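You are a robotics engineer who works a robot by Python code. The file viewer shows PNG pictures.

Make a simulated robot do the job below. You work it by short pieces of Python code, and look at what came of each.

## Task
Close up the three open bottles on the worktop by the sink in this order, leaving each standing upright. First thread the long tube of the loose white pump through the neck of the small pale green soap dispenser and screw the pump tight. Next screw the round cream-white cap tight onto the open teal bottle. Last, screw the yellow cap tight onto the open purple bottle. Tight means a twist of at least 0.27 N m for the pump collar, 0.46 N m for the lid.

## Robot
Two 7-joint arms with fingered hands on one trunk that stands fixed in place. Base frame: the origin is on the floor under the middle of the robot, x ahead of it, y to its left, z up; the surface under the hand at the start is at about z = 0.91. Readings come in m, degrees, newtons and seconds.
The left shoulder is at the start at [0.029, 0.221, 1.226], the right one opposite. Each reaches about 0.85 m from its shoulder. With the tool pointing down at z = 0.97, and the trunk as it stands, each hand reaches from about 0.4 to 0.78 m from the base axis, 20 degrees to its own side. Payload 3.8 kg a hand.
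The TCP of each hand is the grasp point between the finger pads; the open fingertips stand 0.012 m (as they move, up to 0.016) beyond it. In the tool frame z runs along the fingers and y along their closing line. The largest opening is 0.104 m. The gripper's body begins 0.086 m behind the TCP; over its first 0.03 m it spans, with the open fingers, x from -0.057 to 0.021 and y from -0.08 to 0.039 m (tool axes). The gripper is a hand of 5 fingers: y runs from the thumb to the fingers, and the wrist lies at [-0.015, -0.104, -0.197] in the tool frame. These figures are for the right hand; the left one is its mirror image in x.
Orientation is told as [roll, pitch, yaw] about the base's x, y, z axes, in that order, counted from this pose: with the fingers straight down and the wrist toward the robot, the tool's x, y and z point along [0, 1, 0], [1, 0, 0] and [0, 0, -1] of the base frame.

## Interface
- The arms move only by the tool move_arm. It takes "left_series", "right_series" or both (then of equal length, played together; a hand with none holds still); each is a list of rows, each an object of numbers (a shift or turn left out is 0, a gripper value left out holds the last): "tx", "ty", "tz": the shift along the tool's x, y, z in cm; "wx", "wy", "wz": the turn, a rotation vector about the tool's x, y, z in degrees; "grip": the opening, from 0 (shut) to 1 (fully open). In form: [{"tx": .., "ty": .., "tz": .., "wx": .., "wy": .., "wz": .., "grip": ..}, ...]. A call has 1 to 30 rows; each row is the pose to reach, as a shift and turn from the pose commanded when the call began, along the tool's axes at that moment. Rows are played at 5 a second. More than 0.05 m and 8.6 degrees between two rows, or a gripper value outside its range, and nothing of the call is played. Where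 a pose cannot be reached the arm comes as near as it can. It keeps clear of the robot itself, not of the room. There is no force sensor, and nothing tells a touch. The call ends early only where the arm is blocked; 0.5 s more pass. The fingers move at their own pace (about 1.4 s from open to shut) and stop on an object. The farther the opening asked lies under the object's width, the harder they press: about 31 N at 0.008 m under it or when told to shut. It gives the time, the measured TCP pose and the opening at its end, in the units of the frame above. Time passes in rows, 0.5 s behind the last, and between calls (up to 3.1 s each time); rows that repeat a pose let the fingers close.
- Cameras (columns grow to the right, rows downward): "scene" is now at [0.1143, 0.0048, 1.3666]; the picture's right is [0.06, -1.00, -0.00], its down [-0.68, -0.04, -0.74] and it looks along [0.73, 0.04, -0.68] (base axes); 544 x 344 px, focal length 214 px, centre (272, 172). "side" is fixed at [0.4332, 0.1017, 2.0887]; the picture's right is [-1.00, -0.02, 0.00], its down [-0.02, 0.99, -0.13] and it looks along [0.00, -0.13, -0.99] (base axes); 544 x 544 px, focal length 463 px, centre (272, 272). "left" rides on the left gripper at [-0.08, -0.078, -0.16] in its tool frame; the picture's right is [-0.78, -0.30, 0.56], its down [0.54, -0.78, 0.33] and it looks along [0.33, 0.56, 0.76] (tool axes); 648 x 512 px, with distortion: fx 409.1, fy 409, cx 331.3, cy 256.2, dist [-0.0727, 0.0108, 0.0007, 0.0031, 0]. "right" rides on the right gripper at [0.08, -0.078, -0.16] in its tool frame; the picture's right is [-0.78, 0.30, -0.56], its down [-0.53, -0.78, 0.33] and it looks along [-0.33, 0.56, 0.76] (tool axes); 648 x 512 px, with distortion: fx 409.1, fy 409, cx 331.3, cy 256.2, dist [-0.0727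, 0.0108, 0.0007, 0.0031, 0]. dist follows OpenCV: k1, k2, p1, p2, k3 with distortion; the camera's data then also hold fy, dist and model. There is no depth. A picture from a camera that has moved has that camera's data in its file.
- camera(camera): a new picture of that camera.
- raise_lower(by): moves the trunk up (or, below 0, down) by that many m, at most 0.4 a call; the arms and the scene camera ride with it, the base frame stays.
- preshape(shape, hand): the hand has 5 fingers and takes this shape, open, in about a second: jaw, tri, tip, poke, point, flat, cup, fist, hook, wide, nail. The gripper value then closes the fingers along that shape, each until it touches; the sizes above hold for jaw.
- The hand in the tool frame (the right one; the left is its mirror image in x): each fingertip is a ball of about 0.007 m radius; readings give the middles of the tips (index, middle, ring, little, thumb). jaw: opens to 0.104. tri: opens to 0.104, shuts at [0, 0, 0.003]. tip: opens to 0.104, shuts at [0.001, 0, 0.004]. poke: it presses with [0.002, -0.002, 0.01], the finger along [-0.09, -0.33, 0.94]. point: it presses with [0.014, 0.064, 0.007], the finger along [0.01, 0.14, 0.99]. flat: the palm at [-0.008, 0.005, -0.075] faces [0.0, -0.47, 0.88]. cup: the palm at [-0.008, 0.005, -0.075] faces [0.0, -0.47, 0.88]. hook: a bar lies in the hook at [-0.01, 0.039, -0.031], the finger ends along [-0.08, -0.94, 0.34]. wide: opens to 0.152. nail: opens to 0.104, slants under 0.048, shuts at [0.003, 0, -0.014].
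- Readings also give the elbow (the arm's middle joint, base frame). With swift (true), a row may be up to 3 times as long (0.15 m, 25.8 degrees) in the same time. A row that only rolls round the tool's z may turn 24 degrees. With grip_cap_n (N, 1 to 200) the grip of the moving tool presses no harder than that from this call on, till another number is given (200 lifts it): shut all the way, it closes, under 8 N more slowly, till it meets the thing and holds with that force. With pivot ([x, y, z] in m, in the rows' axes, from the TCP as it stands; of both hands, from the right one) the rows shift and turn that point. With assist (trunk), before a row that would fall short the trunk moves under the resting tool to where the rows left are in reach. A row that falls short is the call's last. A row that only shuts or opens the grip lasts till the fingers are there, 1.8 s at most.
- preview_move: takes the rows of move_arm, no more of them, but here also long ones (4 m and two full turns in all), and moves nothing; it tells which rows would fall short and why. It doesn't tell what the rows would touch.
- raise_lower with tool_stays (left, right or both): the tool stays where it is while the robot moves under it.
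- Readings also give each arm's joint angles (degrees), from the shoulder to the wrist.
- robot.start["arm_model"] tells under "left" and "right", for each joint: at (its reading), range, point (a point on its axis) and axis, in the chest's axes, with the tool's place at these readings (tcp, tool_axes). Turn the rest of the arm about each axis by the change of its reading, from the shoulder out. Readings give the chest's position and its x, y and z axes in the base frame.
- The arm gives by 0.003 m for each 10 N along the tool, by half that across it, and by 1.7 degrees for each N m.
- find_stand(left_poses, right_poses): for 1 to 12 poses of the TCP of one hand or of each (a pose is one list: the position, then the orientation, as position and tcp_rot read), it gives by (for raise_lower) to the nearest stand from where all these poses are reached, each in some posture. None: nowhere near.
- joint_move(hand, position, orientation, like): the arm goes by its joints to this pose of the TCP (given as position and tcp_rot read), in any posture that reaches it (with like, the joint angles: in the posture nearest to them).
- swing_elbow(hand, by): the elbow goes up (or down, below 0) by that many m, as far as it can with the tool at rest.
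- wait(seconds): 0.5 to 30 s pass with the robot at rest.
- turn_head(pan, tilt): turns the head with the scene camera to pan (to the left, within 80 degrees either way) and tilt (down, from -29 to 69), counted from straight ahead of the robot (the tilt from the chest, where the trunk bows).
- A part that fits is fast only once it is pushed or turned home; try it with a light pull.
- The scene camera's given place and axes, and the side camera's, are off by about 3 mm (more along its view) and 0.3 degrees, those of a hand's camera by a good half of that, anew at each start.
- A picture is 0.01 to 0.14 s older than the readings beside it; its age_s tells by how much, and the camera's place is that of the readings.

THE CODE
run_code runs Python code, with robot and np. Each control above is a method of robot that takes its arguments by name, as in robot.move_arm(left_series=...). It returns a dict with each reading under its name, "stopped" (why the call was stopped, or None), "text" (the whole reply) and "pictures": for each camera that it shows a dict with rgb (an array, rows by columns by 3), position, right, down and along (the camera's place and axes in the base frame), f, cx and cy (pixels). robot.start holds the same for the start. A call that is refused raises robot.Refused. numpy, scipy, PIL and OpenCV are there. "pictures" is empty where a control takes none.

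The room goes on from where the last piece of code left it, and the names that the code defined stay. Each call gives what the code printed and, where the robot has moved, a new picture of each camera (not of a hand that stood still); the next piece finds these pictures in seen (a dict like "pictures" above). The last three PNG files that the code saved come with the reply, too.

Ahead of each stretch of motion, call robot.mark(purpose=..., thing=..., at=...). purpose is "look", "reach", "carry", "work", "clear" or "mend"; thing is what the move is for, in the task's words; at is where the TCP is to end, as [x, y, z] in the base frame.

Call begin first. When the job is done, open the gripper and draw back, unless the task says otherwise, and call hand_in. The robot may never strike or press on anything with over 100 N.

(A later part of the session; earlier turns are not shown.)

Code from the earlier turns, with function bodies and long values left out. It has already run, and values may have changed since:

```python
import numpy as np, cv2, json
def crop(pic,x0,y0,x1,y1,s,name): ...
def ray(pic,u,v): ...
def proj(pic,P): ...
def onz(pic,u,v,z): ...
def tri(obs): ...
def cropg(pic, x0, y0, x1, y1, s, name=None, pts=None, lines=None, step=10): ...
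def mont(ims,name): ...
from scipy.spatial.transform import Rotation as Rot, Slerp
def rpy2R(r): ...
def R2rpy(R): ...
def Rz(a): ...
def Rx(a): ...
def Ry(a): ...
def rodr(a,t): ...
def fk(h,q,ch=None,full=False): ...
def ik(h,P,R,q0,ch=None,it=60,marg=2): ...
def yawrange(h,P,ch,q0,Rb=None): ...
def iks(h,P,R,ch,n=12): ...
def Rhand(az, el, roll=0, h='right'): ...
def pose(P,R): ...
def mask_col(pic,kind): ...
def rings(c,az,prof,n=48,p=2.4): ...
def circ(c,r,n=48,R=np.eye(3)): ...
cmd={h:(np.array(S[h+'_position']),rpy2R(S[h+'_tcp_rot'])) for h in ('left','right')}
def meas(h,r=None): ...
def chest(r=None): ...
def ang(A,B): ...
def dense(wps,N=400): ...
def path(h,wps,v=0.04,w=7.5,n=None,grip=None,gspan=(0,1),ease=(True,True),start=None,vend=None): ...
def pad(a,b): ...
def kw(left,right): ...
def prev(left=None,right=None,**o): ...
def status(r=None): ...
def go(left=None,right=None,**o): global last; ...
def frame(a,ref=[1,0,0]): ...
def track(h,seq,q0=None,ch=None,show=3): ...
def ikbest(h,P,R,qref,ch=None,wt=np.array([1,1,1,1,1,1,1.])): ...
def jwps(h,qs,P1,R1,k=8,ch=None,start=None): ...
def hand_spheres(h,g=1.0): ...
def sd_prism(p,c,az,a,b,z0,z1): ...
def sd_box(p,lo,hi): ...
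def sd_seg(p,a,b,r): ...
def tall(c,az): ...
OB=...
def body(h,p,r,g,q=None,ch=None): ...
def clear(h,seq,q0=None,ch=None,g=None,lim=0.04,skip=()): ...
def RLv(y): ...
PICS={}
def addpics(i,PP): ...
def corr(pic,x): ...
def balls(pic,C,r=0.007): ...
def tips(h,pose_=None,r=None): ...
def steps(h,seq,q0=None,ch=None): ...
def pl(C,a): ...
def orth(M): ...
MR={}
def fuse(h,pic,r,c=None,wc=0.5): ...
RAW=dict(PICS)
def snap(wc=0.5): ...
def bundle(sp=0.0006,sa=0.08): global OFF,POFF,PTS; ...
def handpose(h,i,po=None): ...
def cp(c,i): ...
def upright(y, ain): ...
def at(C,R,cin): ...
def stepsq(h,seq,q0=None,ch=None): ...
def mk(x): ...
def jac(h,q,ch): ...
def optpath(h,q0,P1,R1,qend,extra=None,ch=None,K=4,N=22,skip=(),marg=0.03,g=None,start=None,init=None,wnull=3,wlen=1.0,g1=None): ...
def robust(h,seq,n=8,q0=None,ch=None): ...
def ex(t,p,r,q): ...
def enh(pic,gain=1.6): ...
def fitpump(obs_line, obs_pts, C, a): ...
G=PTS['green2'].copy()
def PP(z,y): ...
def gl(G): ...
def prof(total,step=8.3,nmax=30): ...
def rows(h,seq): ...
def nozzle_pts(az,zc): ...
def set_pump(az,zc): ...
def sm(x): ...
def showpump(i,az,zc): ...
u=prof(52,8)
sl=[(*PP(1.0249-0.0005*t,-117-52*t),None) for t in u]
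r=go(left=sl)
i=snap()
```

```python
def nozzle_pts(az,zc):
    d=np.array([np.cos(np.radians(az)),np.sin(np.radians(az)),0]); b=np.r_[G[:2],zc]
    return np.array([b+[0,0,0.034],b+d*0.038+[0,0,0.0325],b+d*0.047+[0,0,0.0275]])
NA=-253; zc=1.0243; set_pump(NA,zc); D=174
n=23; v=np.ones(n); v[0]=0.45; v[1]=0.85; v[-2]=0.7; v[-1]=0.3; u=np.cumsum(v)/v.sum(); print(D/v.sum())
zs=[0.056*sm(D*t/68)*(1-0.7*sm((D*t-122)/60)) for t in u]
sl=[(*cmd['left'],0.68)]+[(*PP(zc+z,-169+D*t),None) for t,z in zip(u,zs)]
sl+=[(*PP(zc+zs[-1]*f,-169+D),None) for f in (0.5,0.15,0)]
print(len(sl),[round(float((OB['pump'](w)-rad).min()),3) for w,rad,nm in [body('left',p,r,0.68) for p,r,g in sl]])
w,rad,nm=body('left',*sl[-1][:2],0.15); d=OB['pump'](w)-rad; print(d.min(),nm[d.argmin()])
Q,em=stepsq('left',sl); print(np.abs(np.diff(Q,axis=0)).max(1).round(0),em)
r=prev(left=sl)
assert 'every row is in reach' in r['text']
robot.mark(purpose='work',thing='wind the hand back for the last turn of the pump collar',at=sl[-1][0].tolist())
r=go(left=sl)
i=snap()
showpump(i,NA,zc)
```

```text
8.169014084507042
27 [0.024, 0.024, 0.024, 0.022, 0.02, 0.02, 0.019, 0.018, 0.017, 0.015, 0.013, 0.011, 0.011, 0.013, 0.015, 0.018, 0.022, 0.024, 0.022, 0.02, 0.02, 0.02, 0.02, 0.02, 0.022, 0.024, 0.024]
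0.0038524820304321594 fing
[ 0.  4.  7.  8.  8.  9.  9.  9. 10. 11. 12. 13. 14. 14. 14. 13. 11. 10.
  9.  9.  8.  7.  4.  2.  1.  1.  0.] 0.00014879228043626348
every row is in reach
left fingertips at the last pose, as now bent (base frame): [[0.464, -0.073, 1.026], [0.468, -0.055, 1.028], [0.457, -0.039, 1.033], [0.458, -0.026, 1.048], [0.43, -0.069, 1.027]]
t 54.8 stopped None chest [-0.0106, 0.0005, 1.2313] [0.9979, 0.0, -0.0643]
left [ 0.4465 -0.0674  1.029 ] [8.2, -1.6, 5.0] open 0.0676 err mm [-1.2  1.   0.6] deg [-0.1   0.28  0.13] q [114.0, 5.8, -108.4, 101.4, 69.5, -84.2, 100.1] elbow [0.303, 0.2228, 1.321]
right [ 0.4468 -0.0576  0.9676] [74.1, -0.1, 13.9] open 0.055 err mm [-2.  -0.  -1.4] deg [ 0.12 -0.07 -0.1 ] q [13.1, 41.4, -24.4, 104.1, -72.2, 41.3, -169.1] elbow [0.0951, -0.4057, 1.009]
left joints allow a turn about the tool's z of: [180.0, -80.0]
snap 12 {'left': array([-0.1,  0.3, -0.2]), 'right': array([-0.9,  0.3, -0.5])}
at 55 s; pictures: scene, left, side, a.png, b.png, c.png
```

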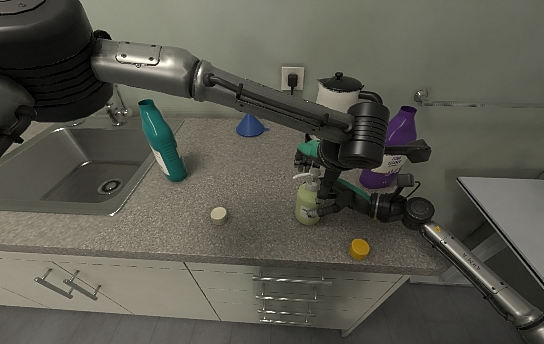

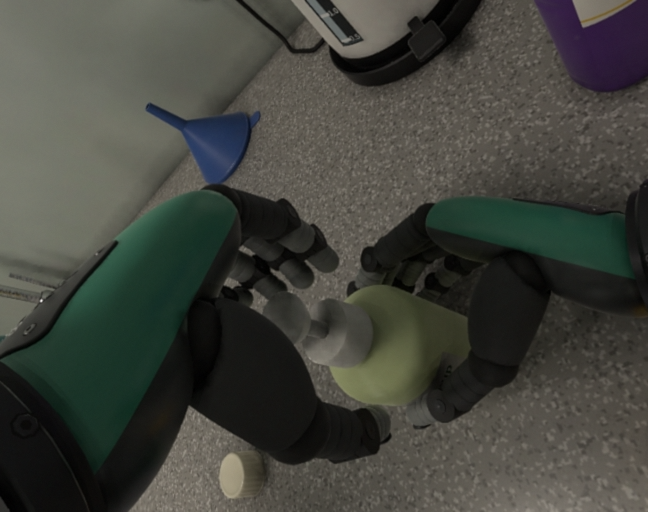

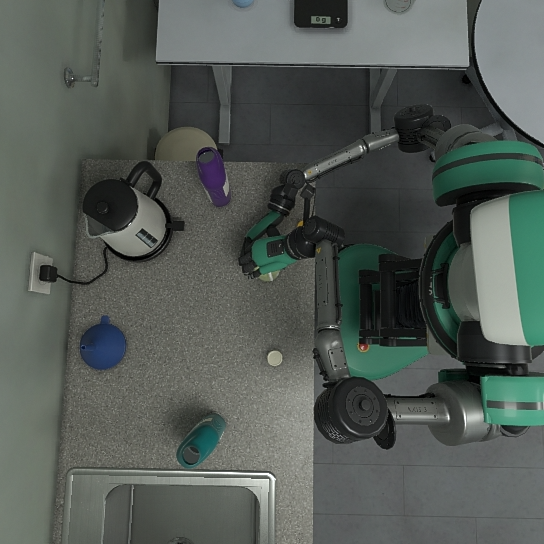

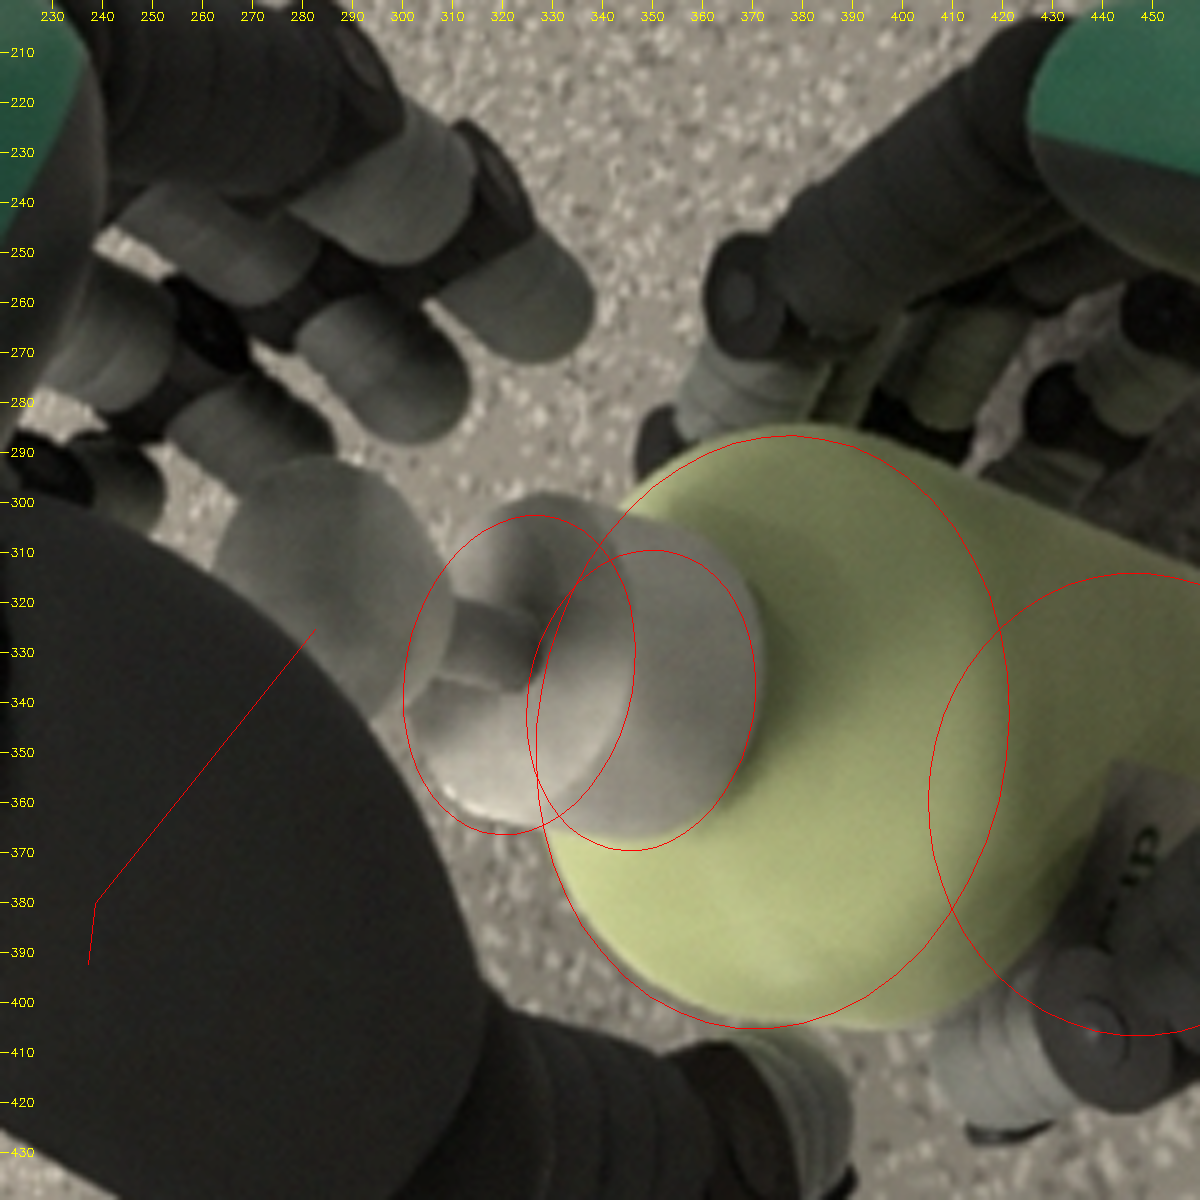

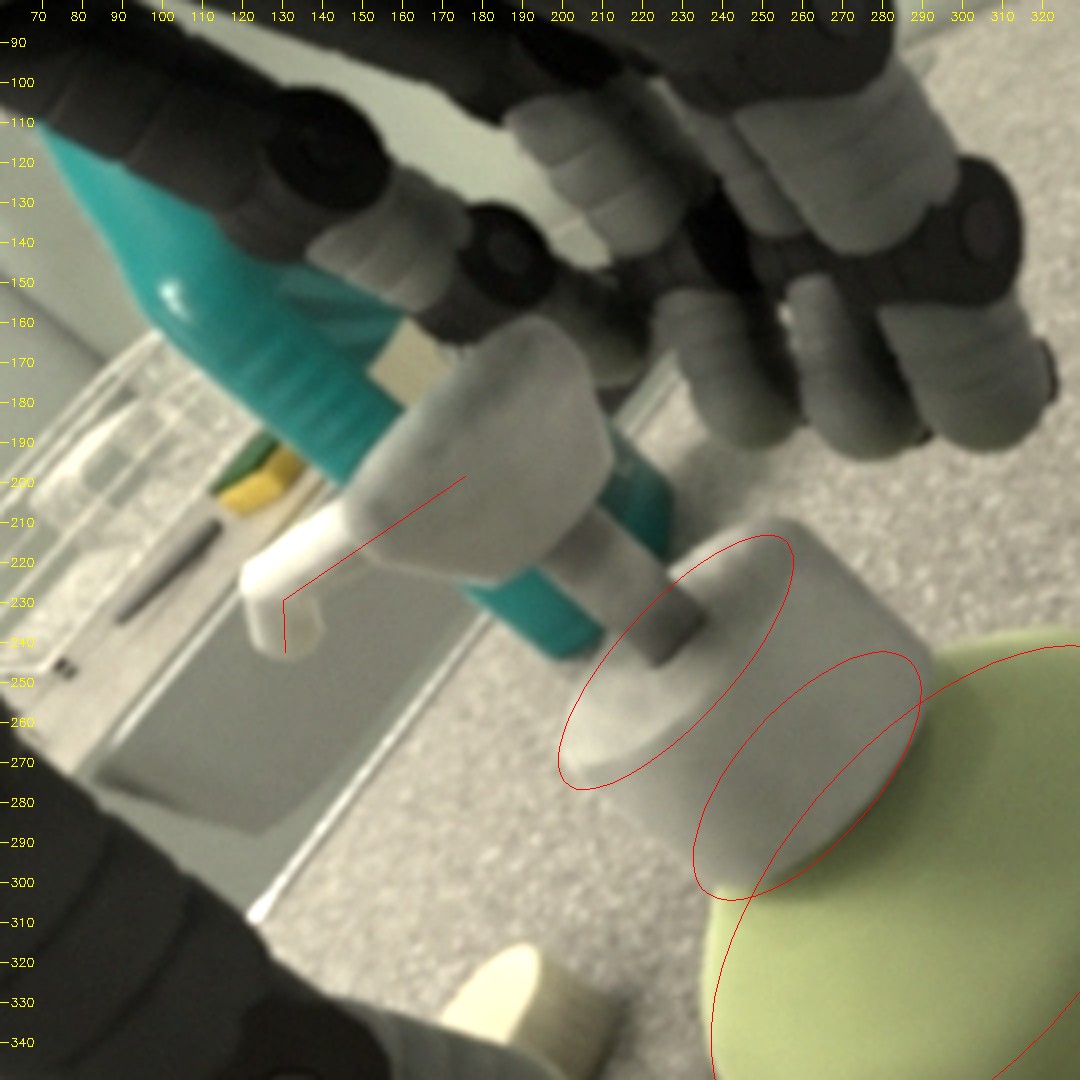

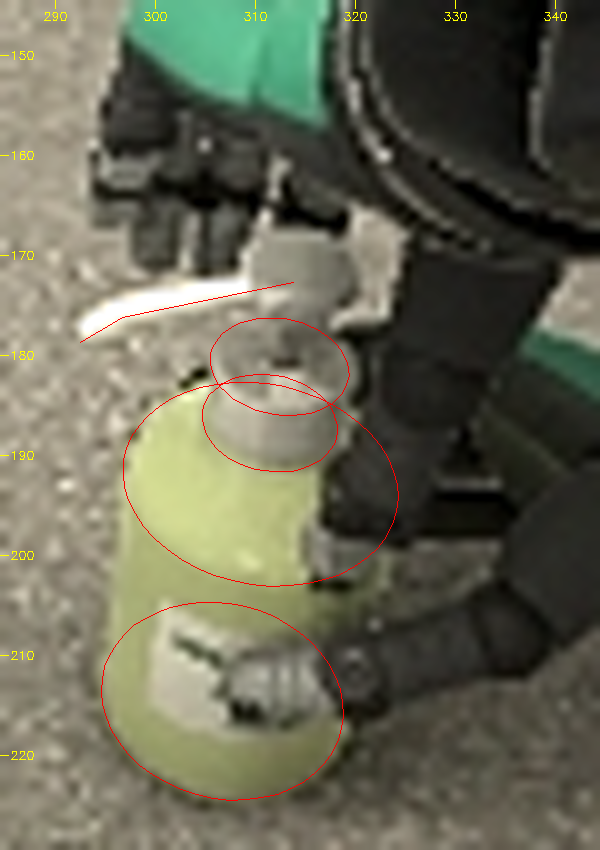

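```python
G[:2]+=[0.0011,-0.0003]
u=prof(50,8)
sl=[(*PP(1.0248,5),0.4),(*PP(1.0248,5),0.13),(*PP(1.0248,5),0.13)]+[(*PP(1.0248-0.0005*t,5-50*t),None) for t in u]
robot.mark(purpose='work',thing='screw the pump collar tight on the green soap dispenser',at=sl[-1][0].tolist())
r=go(left=sl); print(r['left_fingertips'],r['right_fingertips'])
i=snap()
showpump(i,NA-50,1.0245)
```

```text
t 58.5 stopped None chest [-0.0107, 0.0004, 1.2325] [0.998, 0.0, -0.0632]
left [ 0.4454 -0.0659  1.0298] [8.3, -1.9, -45.0] open 0.0228 err mm [ 0.8 -0.5  1.4] deg [ 0.01 -0.03  0.14] q [113.3, 23.8, -110.0, 112.8, 64.1, -51.1, 55.3] elbow [0.2937, 0.3125, 1.3126]
right [ 0.4466 -0.0574  0.9678] [74.1, -0.1, 13.8] open 0.0553 err mm [-2.2  0.2 -1.2] deg [ 0.12 -0.07 -0.2 ] q [13.0, 41.2, -24.4, 103.9, -72.2, 41.3, -169.5] elbow [0.0921, -0.4056, 1.0097]
left joints allow a turn about the tool's z of: [190.0, -140.0]
[[-0.0057, 0.0188, 0.0041], [0.0111, 0.0212, 0.0044], [0.0276, 0.0141, -0.001], [0.043, 0.0172, -0.012], [-0.0004, -0.0179, 0.0022]] [[0.0051, 0.0347, 0.0041], [-0.0108, 0.0347, 0.003], [-0.0271, 0.037, 0.0004], [-0.0425, 0.0344, -0.0114], [-0.0003, -0.0352, 0.0027]]
snap 13 {'left': array([ 0.1, -0.4,  0.1]), 'right': array([-1. ,  0.4, -0.4])}
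at 58 s; pictures: scene, left, side, a.png, b.png, c.png
```

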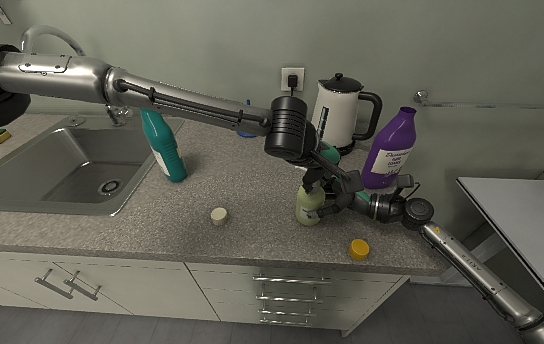

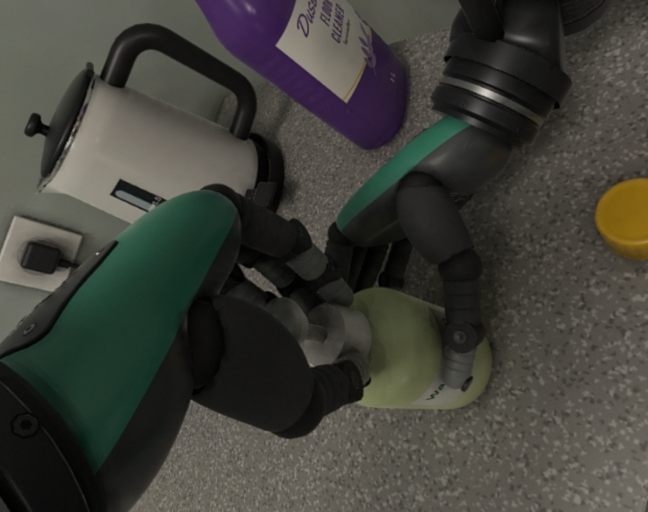

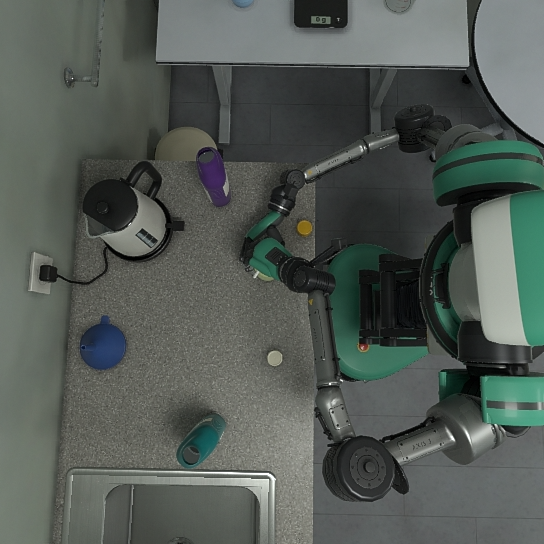

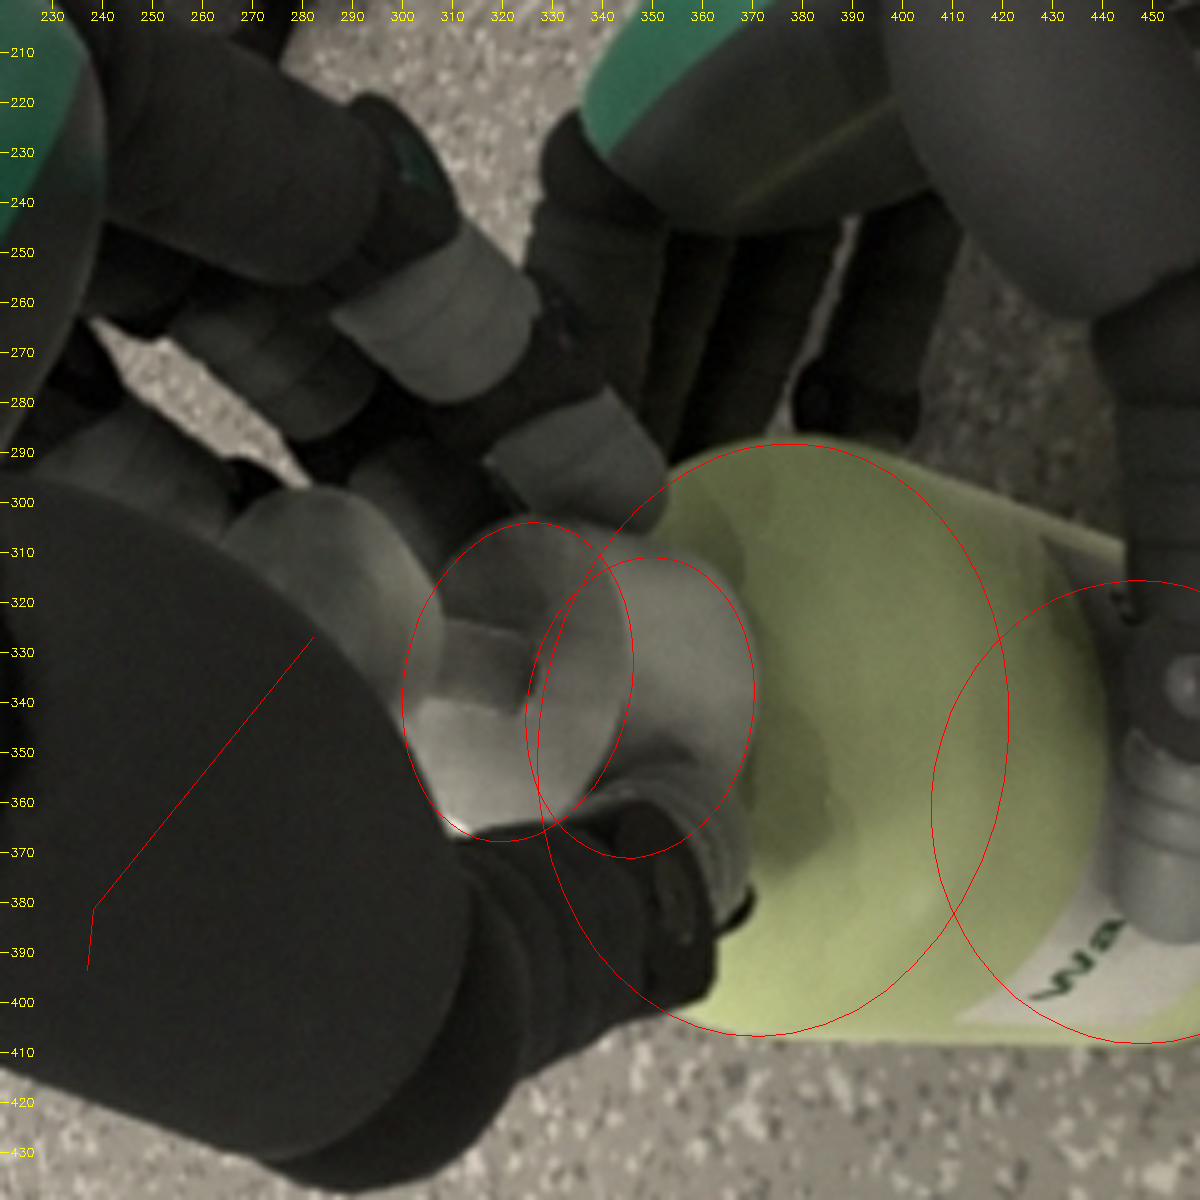

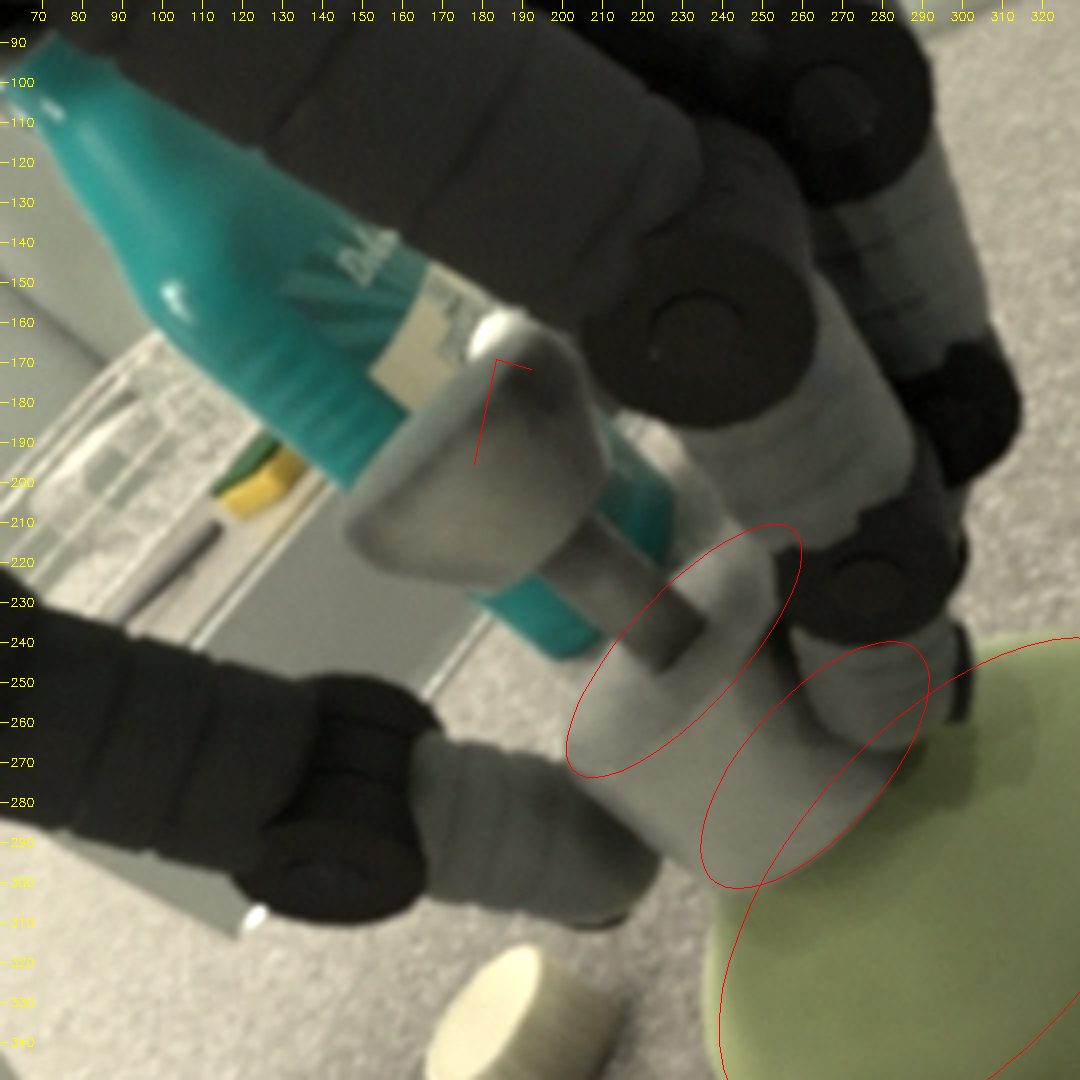

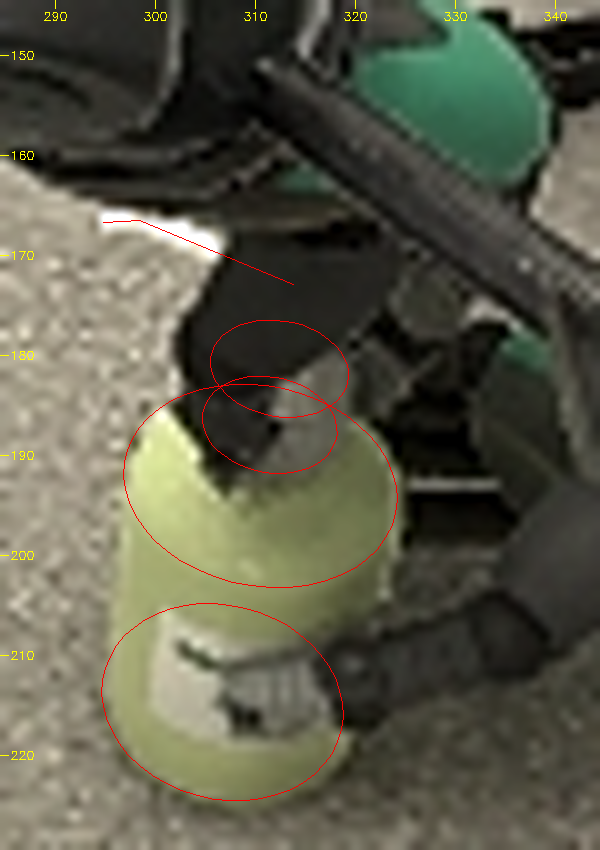

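```python
sl=[(*PP(1.0243-0.0005*t,-45-50*t),None) for t in u]
robot.mark(purpose='work',thing='screw the pump collar tight on the green soap dispenser',at=sl[-1][0].tolist())
r=go(left=sl); print(r['left_fingertips'],r['right_fingertips'])
i=snap()
showpump(i,NA-100,1.024)
mont([cropg(enh(PICS[('right',k)],2),200,220,310,320,4) for k in (8,12,13,14)],'a.png')
```

```text
t 60.8 stopped None chest [-0.0117, 0.0006, 1.2321] [0.998, 0.0, -0.0639]
left [ 0.4437 -0.0596  1.0289] [8.2, -2.3, -94.9] open 0.022 err mm [-0.8  0.4  1. ] deg [-0.41  0.11  0.23] q [101.4, 30.5, -100.0, 99.7, 110.5, -45.1, -36.2] elbow [0.2931, 0.3443, 1.2599]
right [ 0.4476 -0.0581  0.969 ] [74.2, -0.1, 14.1] open 0.0549 err mm [-1.2 -0.5  0. ] deg [ 0.22 -0.05  0.1 ] q [13.3, 41.3, -24.5, 103.8, -72.2, 41.6, -169.3] elbow [0.0919, -0.4049, 1.0106]
left joints allow a turn about the tool's z of: [150.0, -20.0]
[[-0.0055, 0.0178, 0.0032], [0.0111, 0.0204, 0.0031], [0.0276, 0.0141, -0.001], [0.043, 0.0172, -0.012], [-0.0026, -0.014, 0.0005]] [[0.0062, 0.0355, 0.0042], [-0.0107, 0.0357, 0.0038], [-0.0271, 0.037, 0.0004], [-0.0425, 0.0344, -0.0114], [-0.0003, -0.0352, 0.0027]]
snap 14 {'left': array([-0.3, -0. ,  0.2]), 'right': array([-0.3,  0.3, -0.3])}
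at 61 s; pictures: scene, left, side, b.png, c.png, a.png
```

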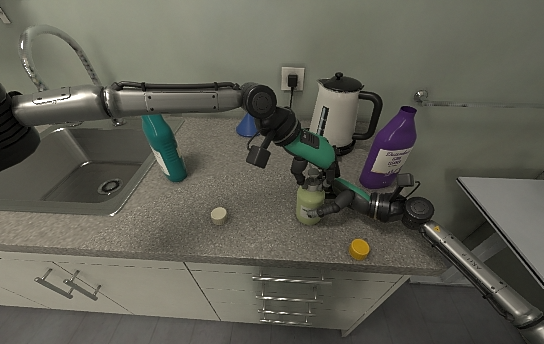

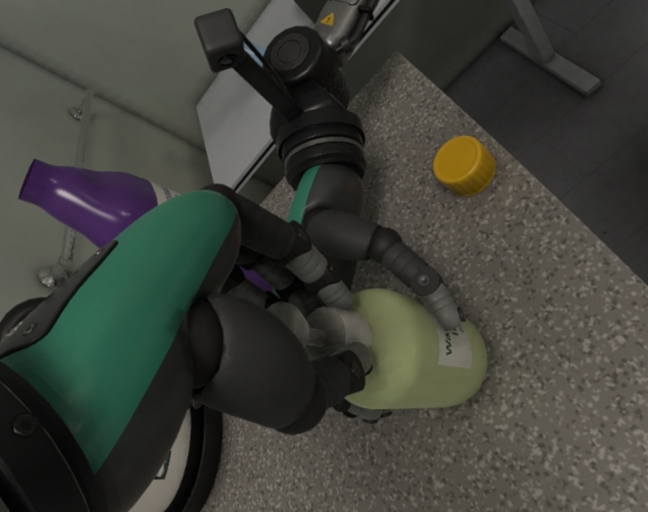

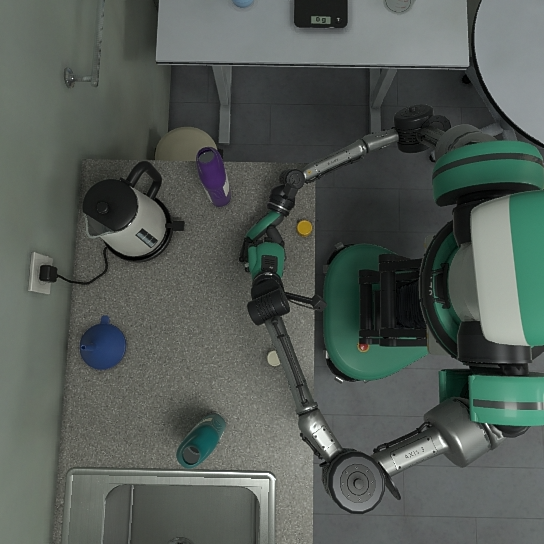

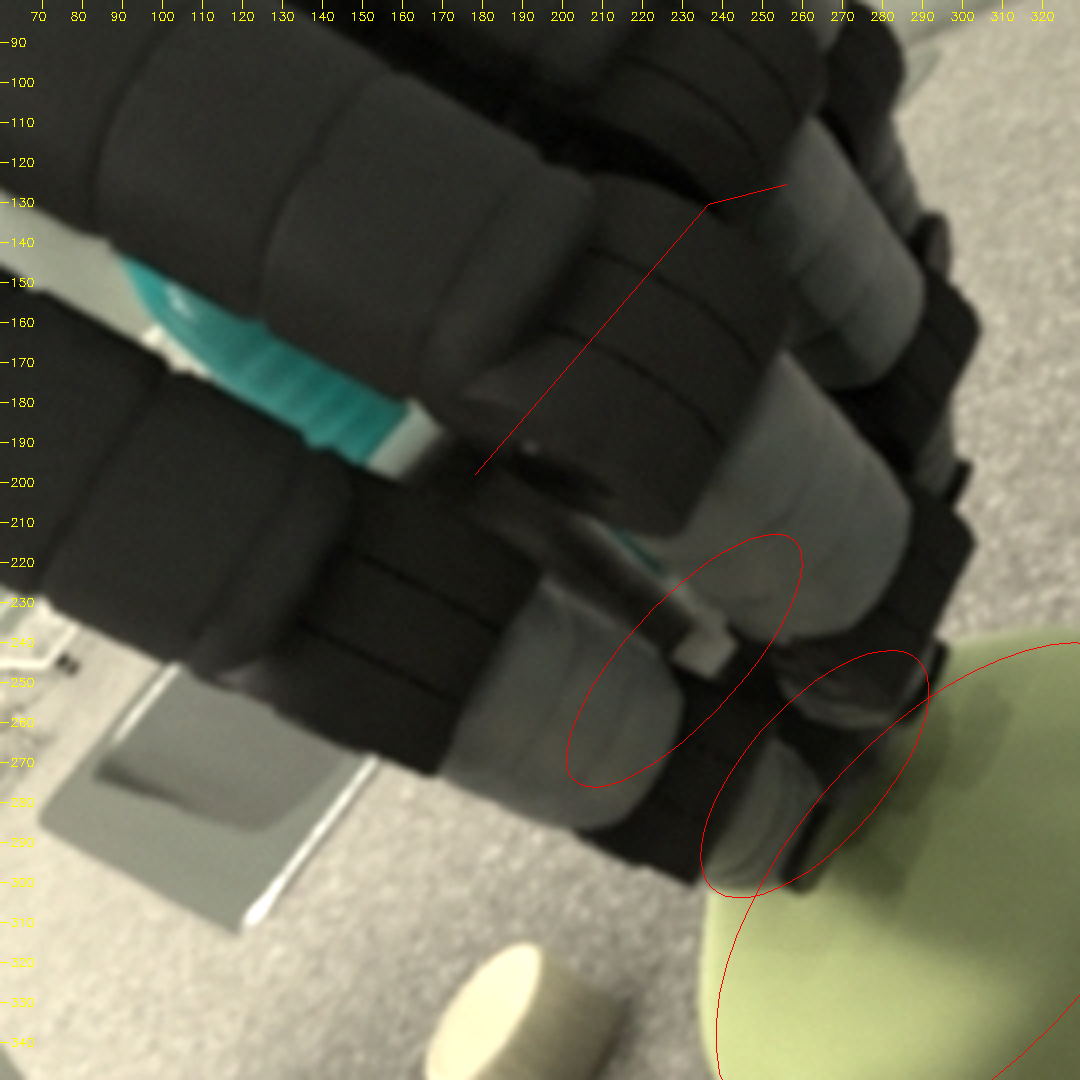

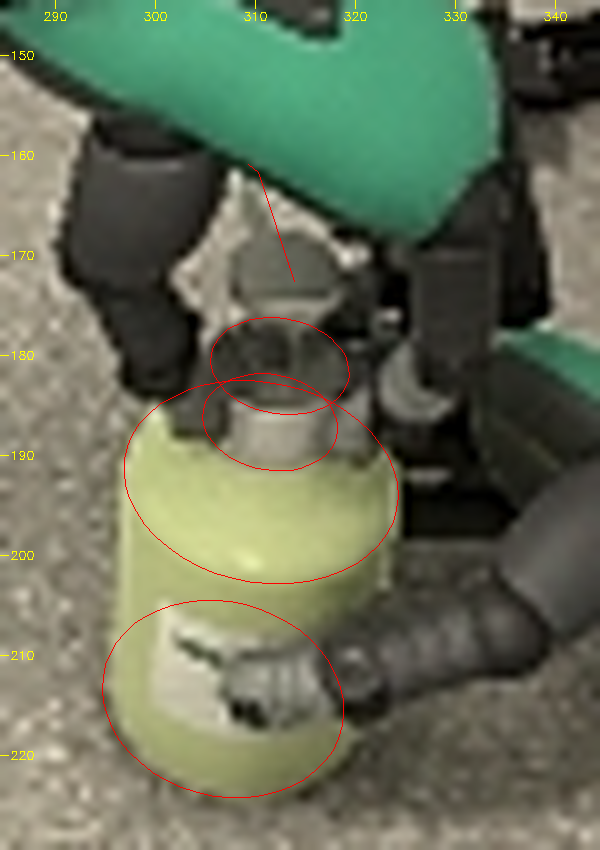

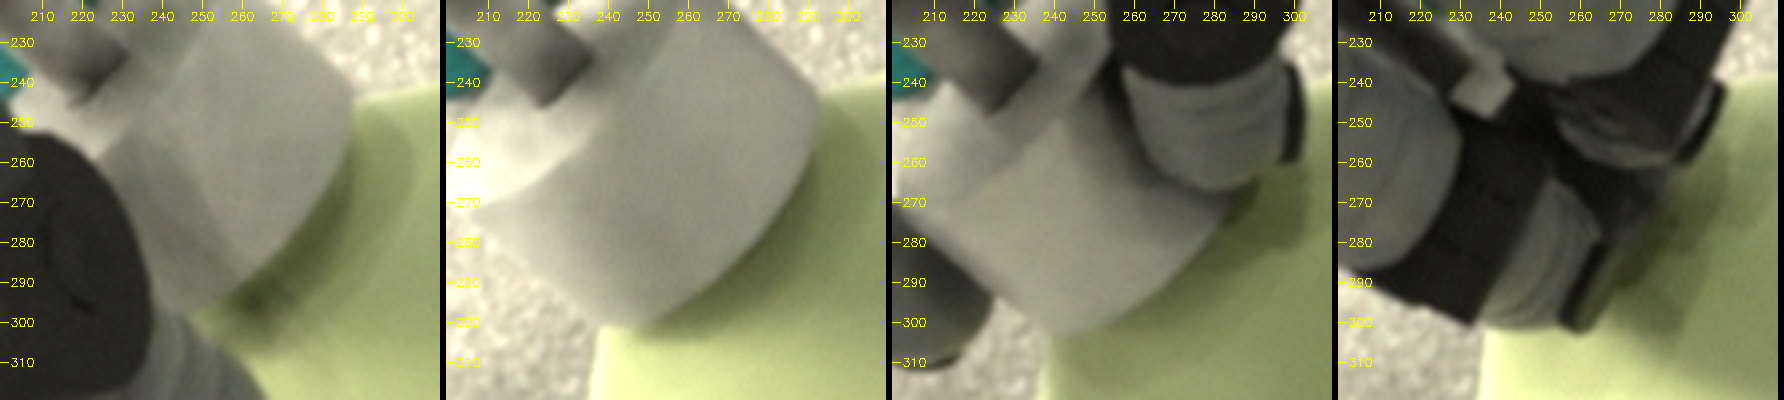

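```python
mont([cropg(enh(cp('scene',14),2),295,150,330,195,16,lines=[nozzle_pts(a,1.024)[1:] for a in (0,10,20,30)]),cropg(enh(PICS[('left',13)],2),250,270,400,410,4),cropg(enh(PICS[('left',14)],2),250,270,400,410,4)],'a.png')
```

```text
at 61 s; pictures: a.png
```

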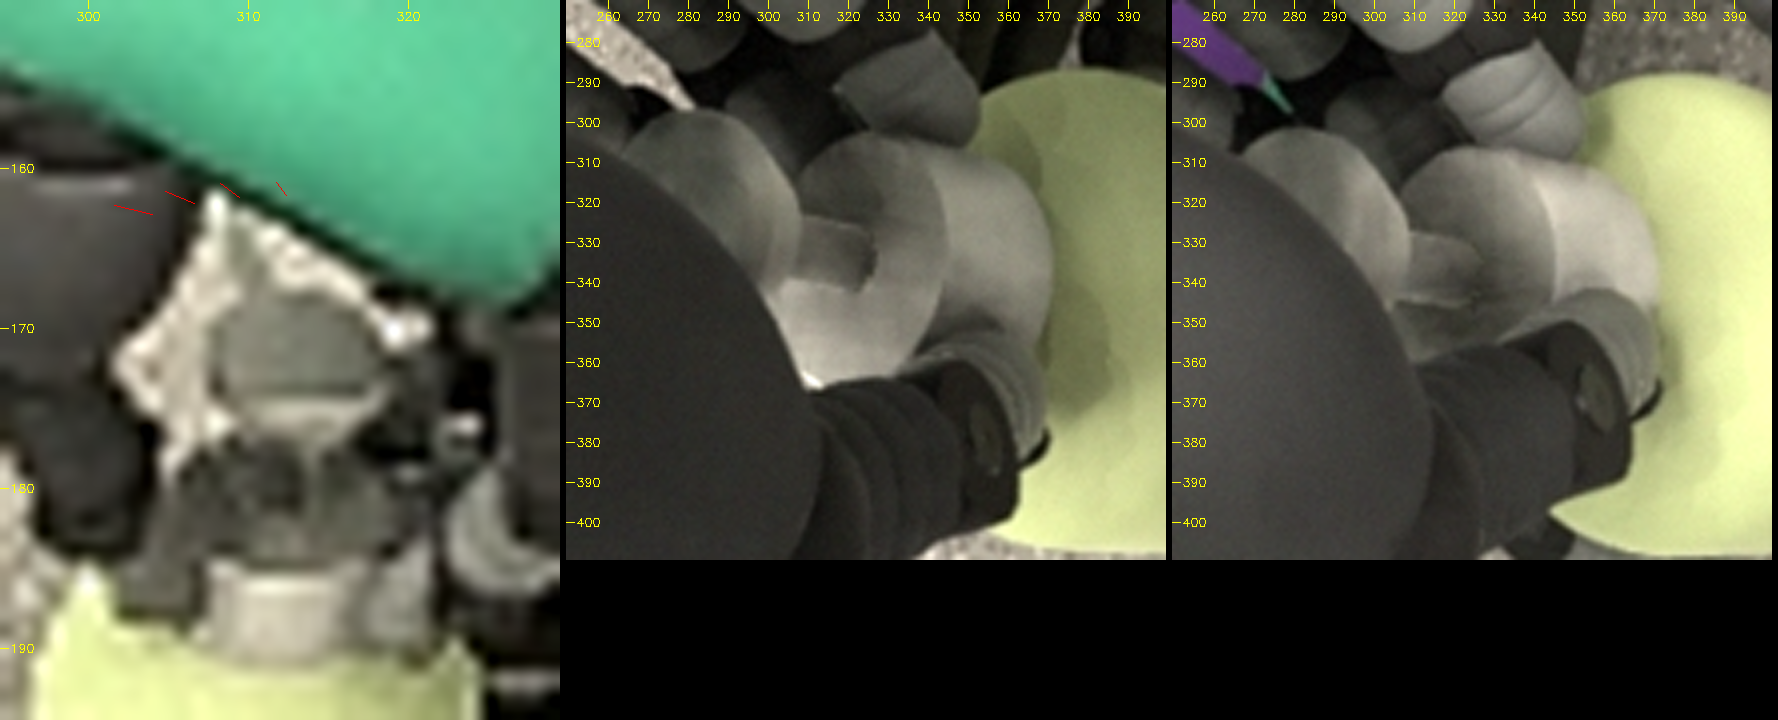

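```python
u=prof(25,5)
sl=[(*PP(1.0238,-95-25*t),None) for t in u]
robot.mark(purpose='work',thing='final tightening twist of the pump collar',at=sl[-1][0].tolist())
r=go(left=sl); print(r['left_fingertips'],r['right_fingertips'])
i=snap()
print('yaw err fused',Rot.from_matrix(orth(meas('left')[1]+np.array([RAW[('left',i)][k] for k in('right','down','along')]).T@MR['left'].T)@cmd['left'][1].T).as_rotvec(degrees=True))
mont([cropg(enh(cp('scene',i),2),290,150,335,225,10,lines=[nozzle_pts(a,1.024)[1:] for a in (-20,-10,0,10,20)]),cropg(enh(PICS[('left',i)],2),250,270,400,410,5)],'a.png')
cropg(enh(cp('right',i),2),60,80,330,350,4,'b.png',lines=[nozzle_pts(a,1.024)[1:] for a in (-20,-10,0,10,20)])
```

```text
t 62.7 stopped None chest [-0.0121, 0.0007, 1.2324] [0.998, 0.0, -0.0634]
left [ 0.4452 -0.0569  1.0299] [8.5, -2.4, -120.0] open 0.0177 err mm [-0.9  0.9  2. ] deg [-0.56  0.06  0.14] q [94.3, 25.3, -91.9, 86.2, 123.5, -63.4, -70.2] elbow [0.3042, 0.3178, 1.2311]
right [ 0.4475 -0.0568  0.9671] [74.2, -0.1, 14.1] open 0.0537 err mm [-1.3  0.8 -1.9] deg [ 0.22 -0.05  0.1 ] q [13.4, 41.2, -24.6, 103.8, -72.2, 41.5, -169.3] elbow [0.0919, -0.4049, 1.0106]
left joints allow a turn about the tool's z of: [120.0, -50.0]
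[[-0.0062, 0.0097, 0.0026], [0.011, 0.0178, 0.0023], [0.0273, 0.0111, 0.0002], [0.0429, 0.0132, -0.0119], [-0.0005, -0.0167, 0.0019]] [[0.0052, 0.034, 0.004], [-0.0109, 0.034, 0.0036], [-0.0272, 0.0356, -0.0004], [-0.0425, 0.0344, -0.0114], [0.0015, -0.0337, 0.003]]
snap 15 {'left': array([-0.4,  0. ,  0.9]), 'right': array([-0.5,  0.9, -0.5])}
yaw err fused [-0.541   0.0877  0.1487]
at 63 s; pictures: scene, left, side, a.png, b.png
```

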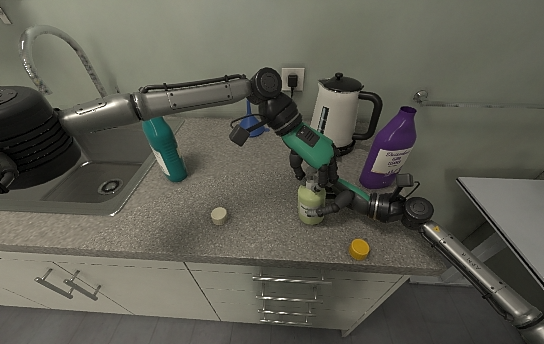

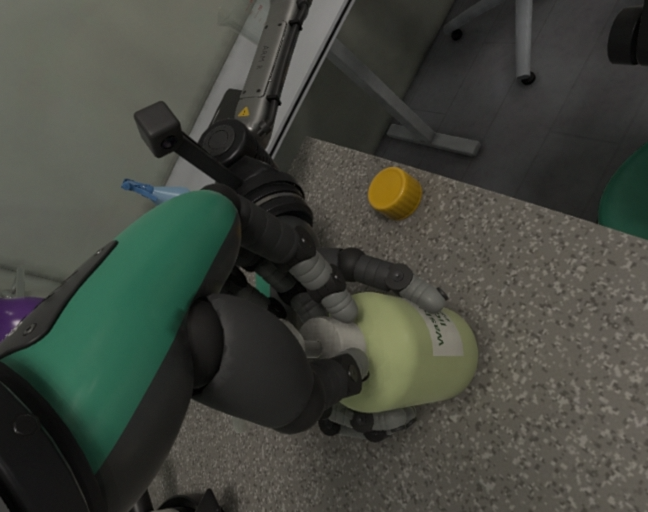

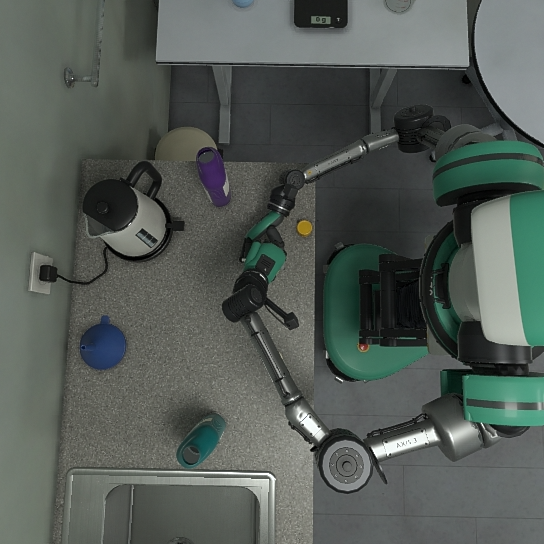

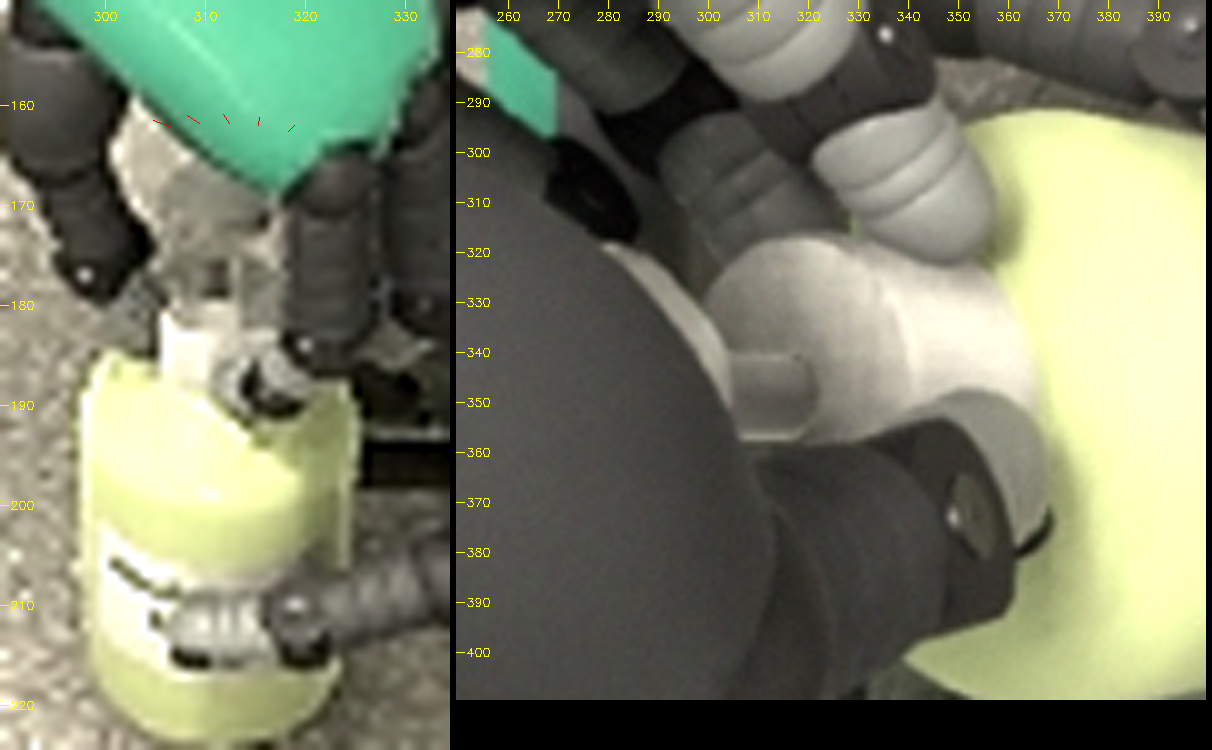

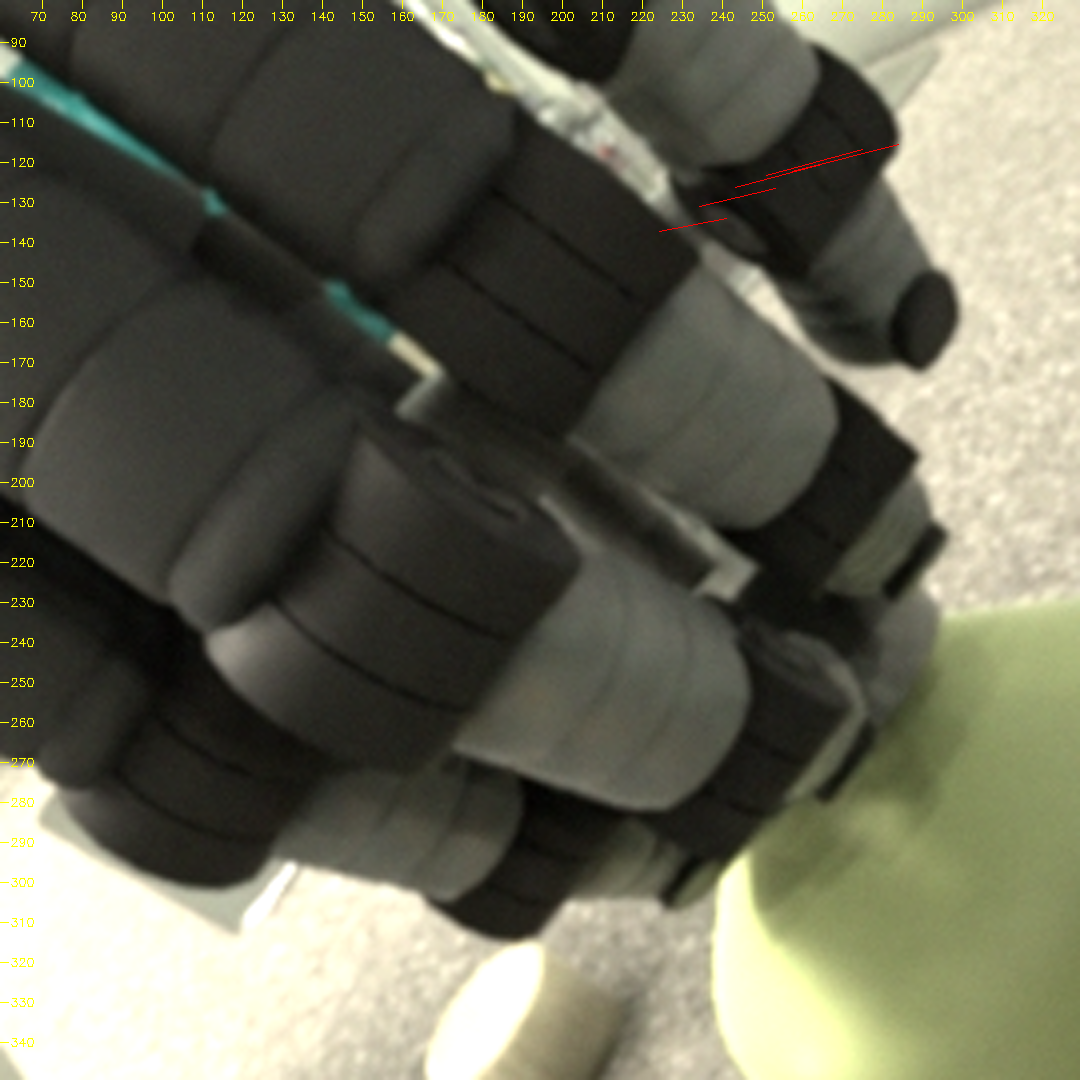

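```python
LL=gl(G)[:2]
mont([cropg(enh(cp('scene',k),1.5),288,160,335,230,8,lines=LL) for k in (13,14,15)],'a.png')
mont([cropg(enh(cp('left',k),1.3),280,260,500,450,4,lines=LL) for k in (10,15)],'b.png')
mont([cropg(enh(cp('right',k),1.5),200,190,460,460,3,lines=LL) for k in (14,15)],'c.png')
```

```text
at 63 s; pictures: a.png, b.png, c.png
```

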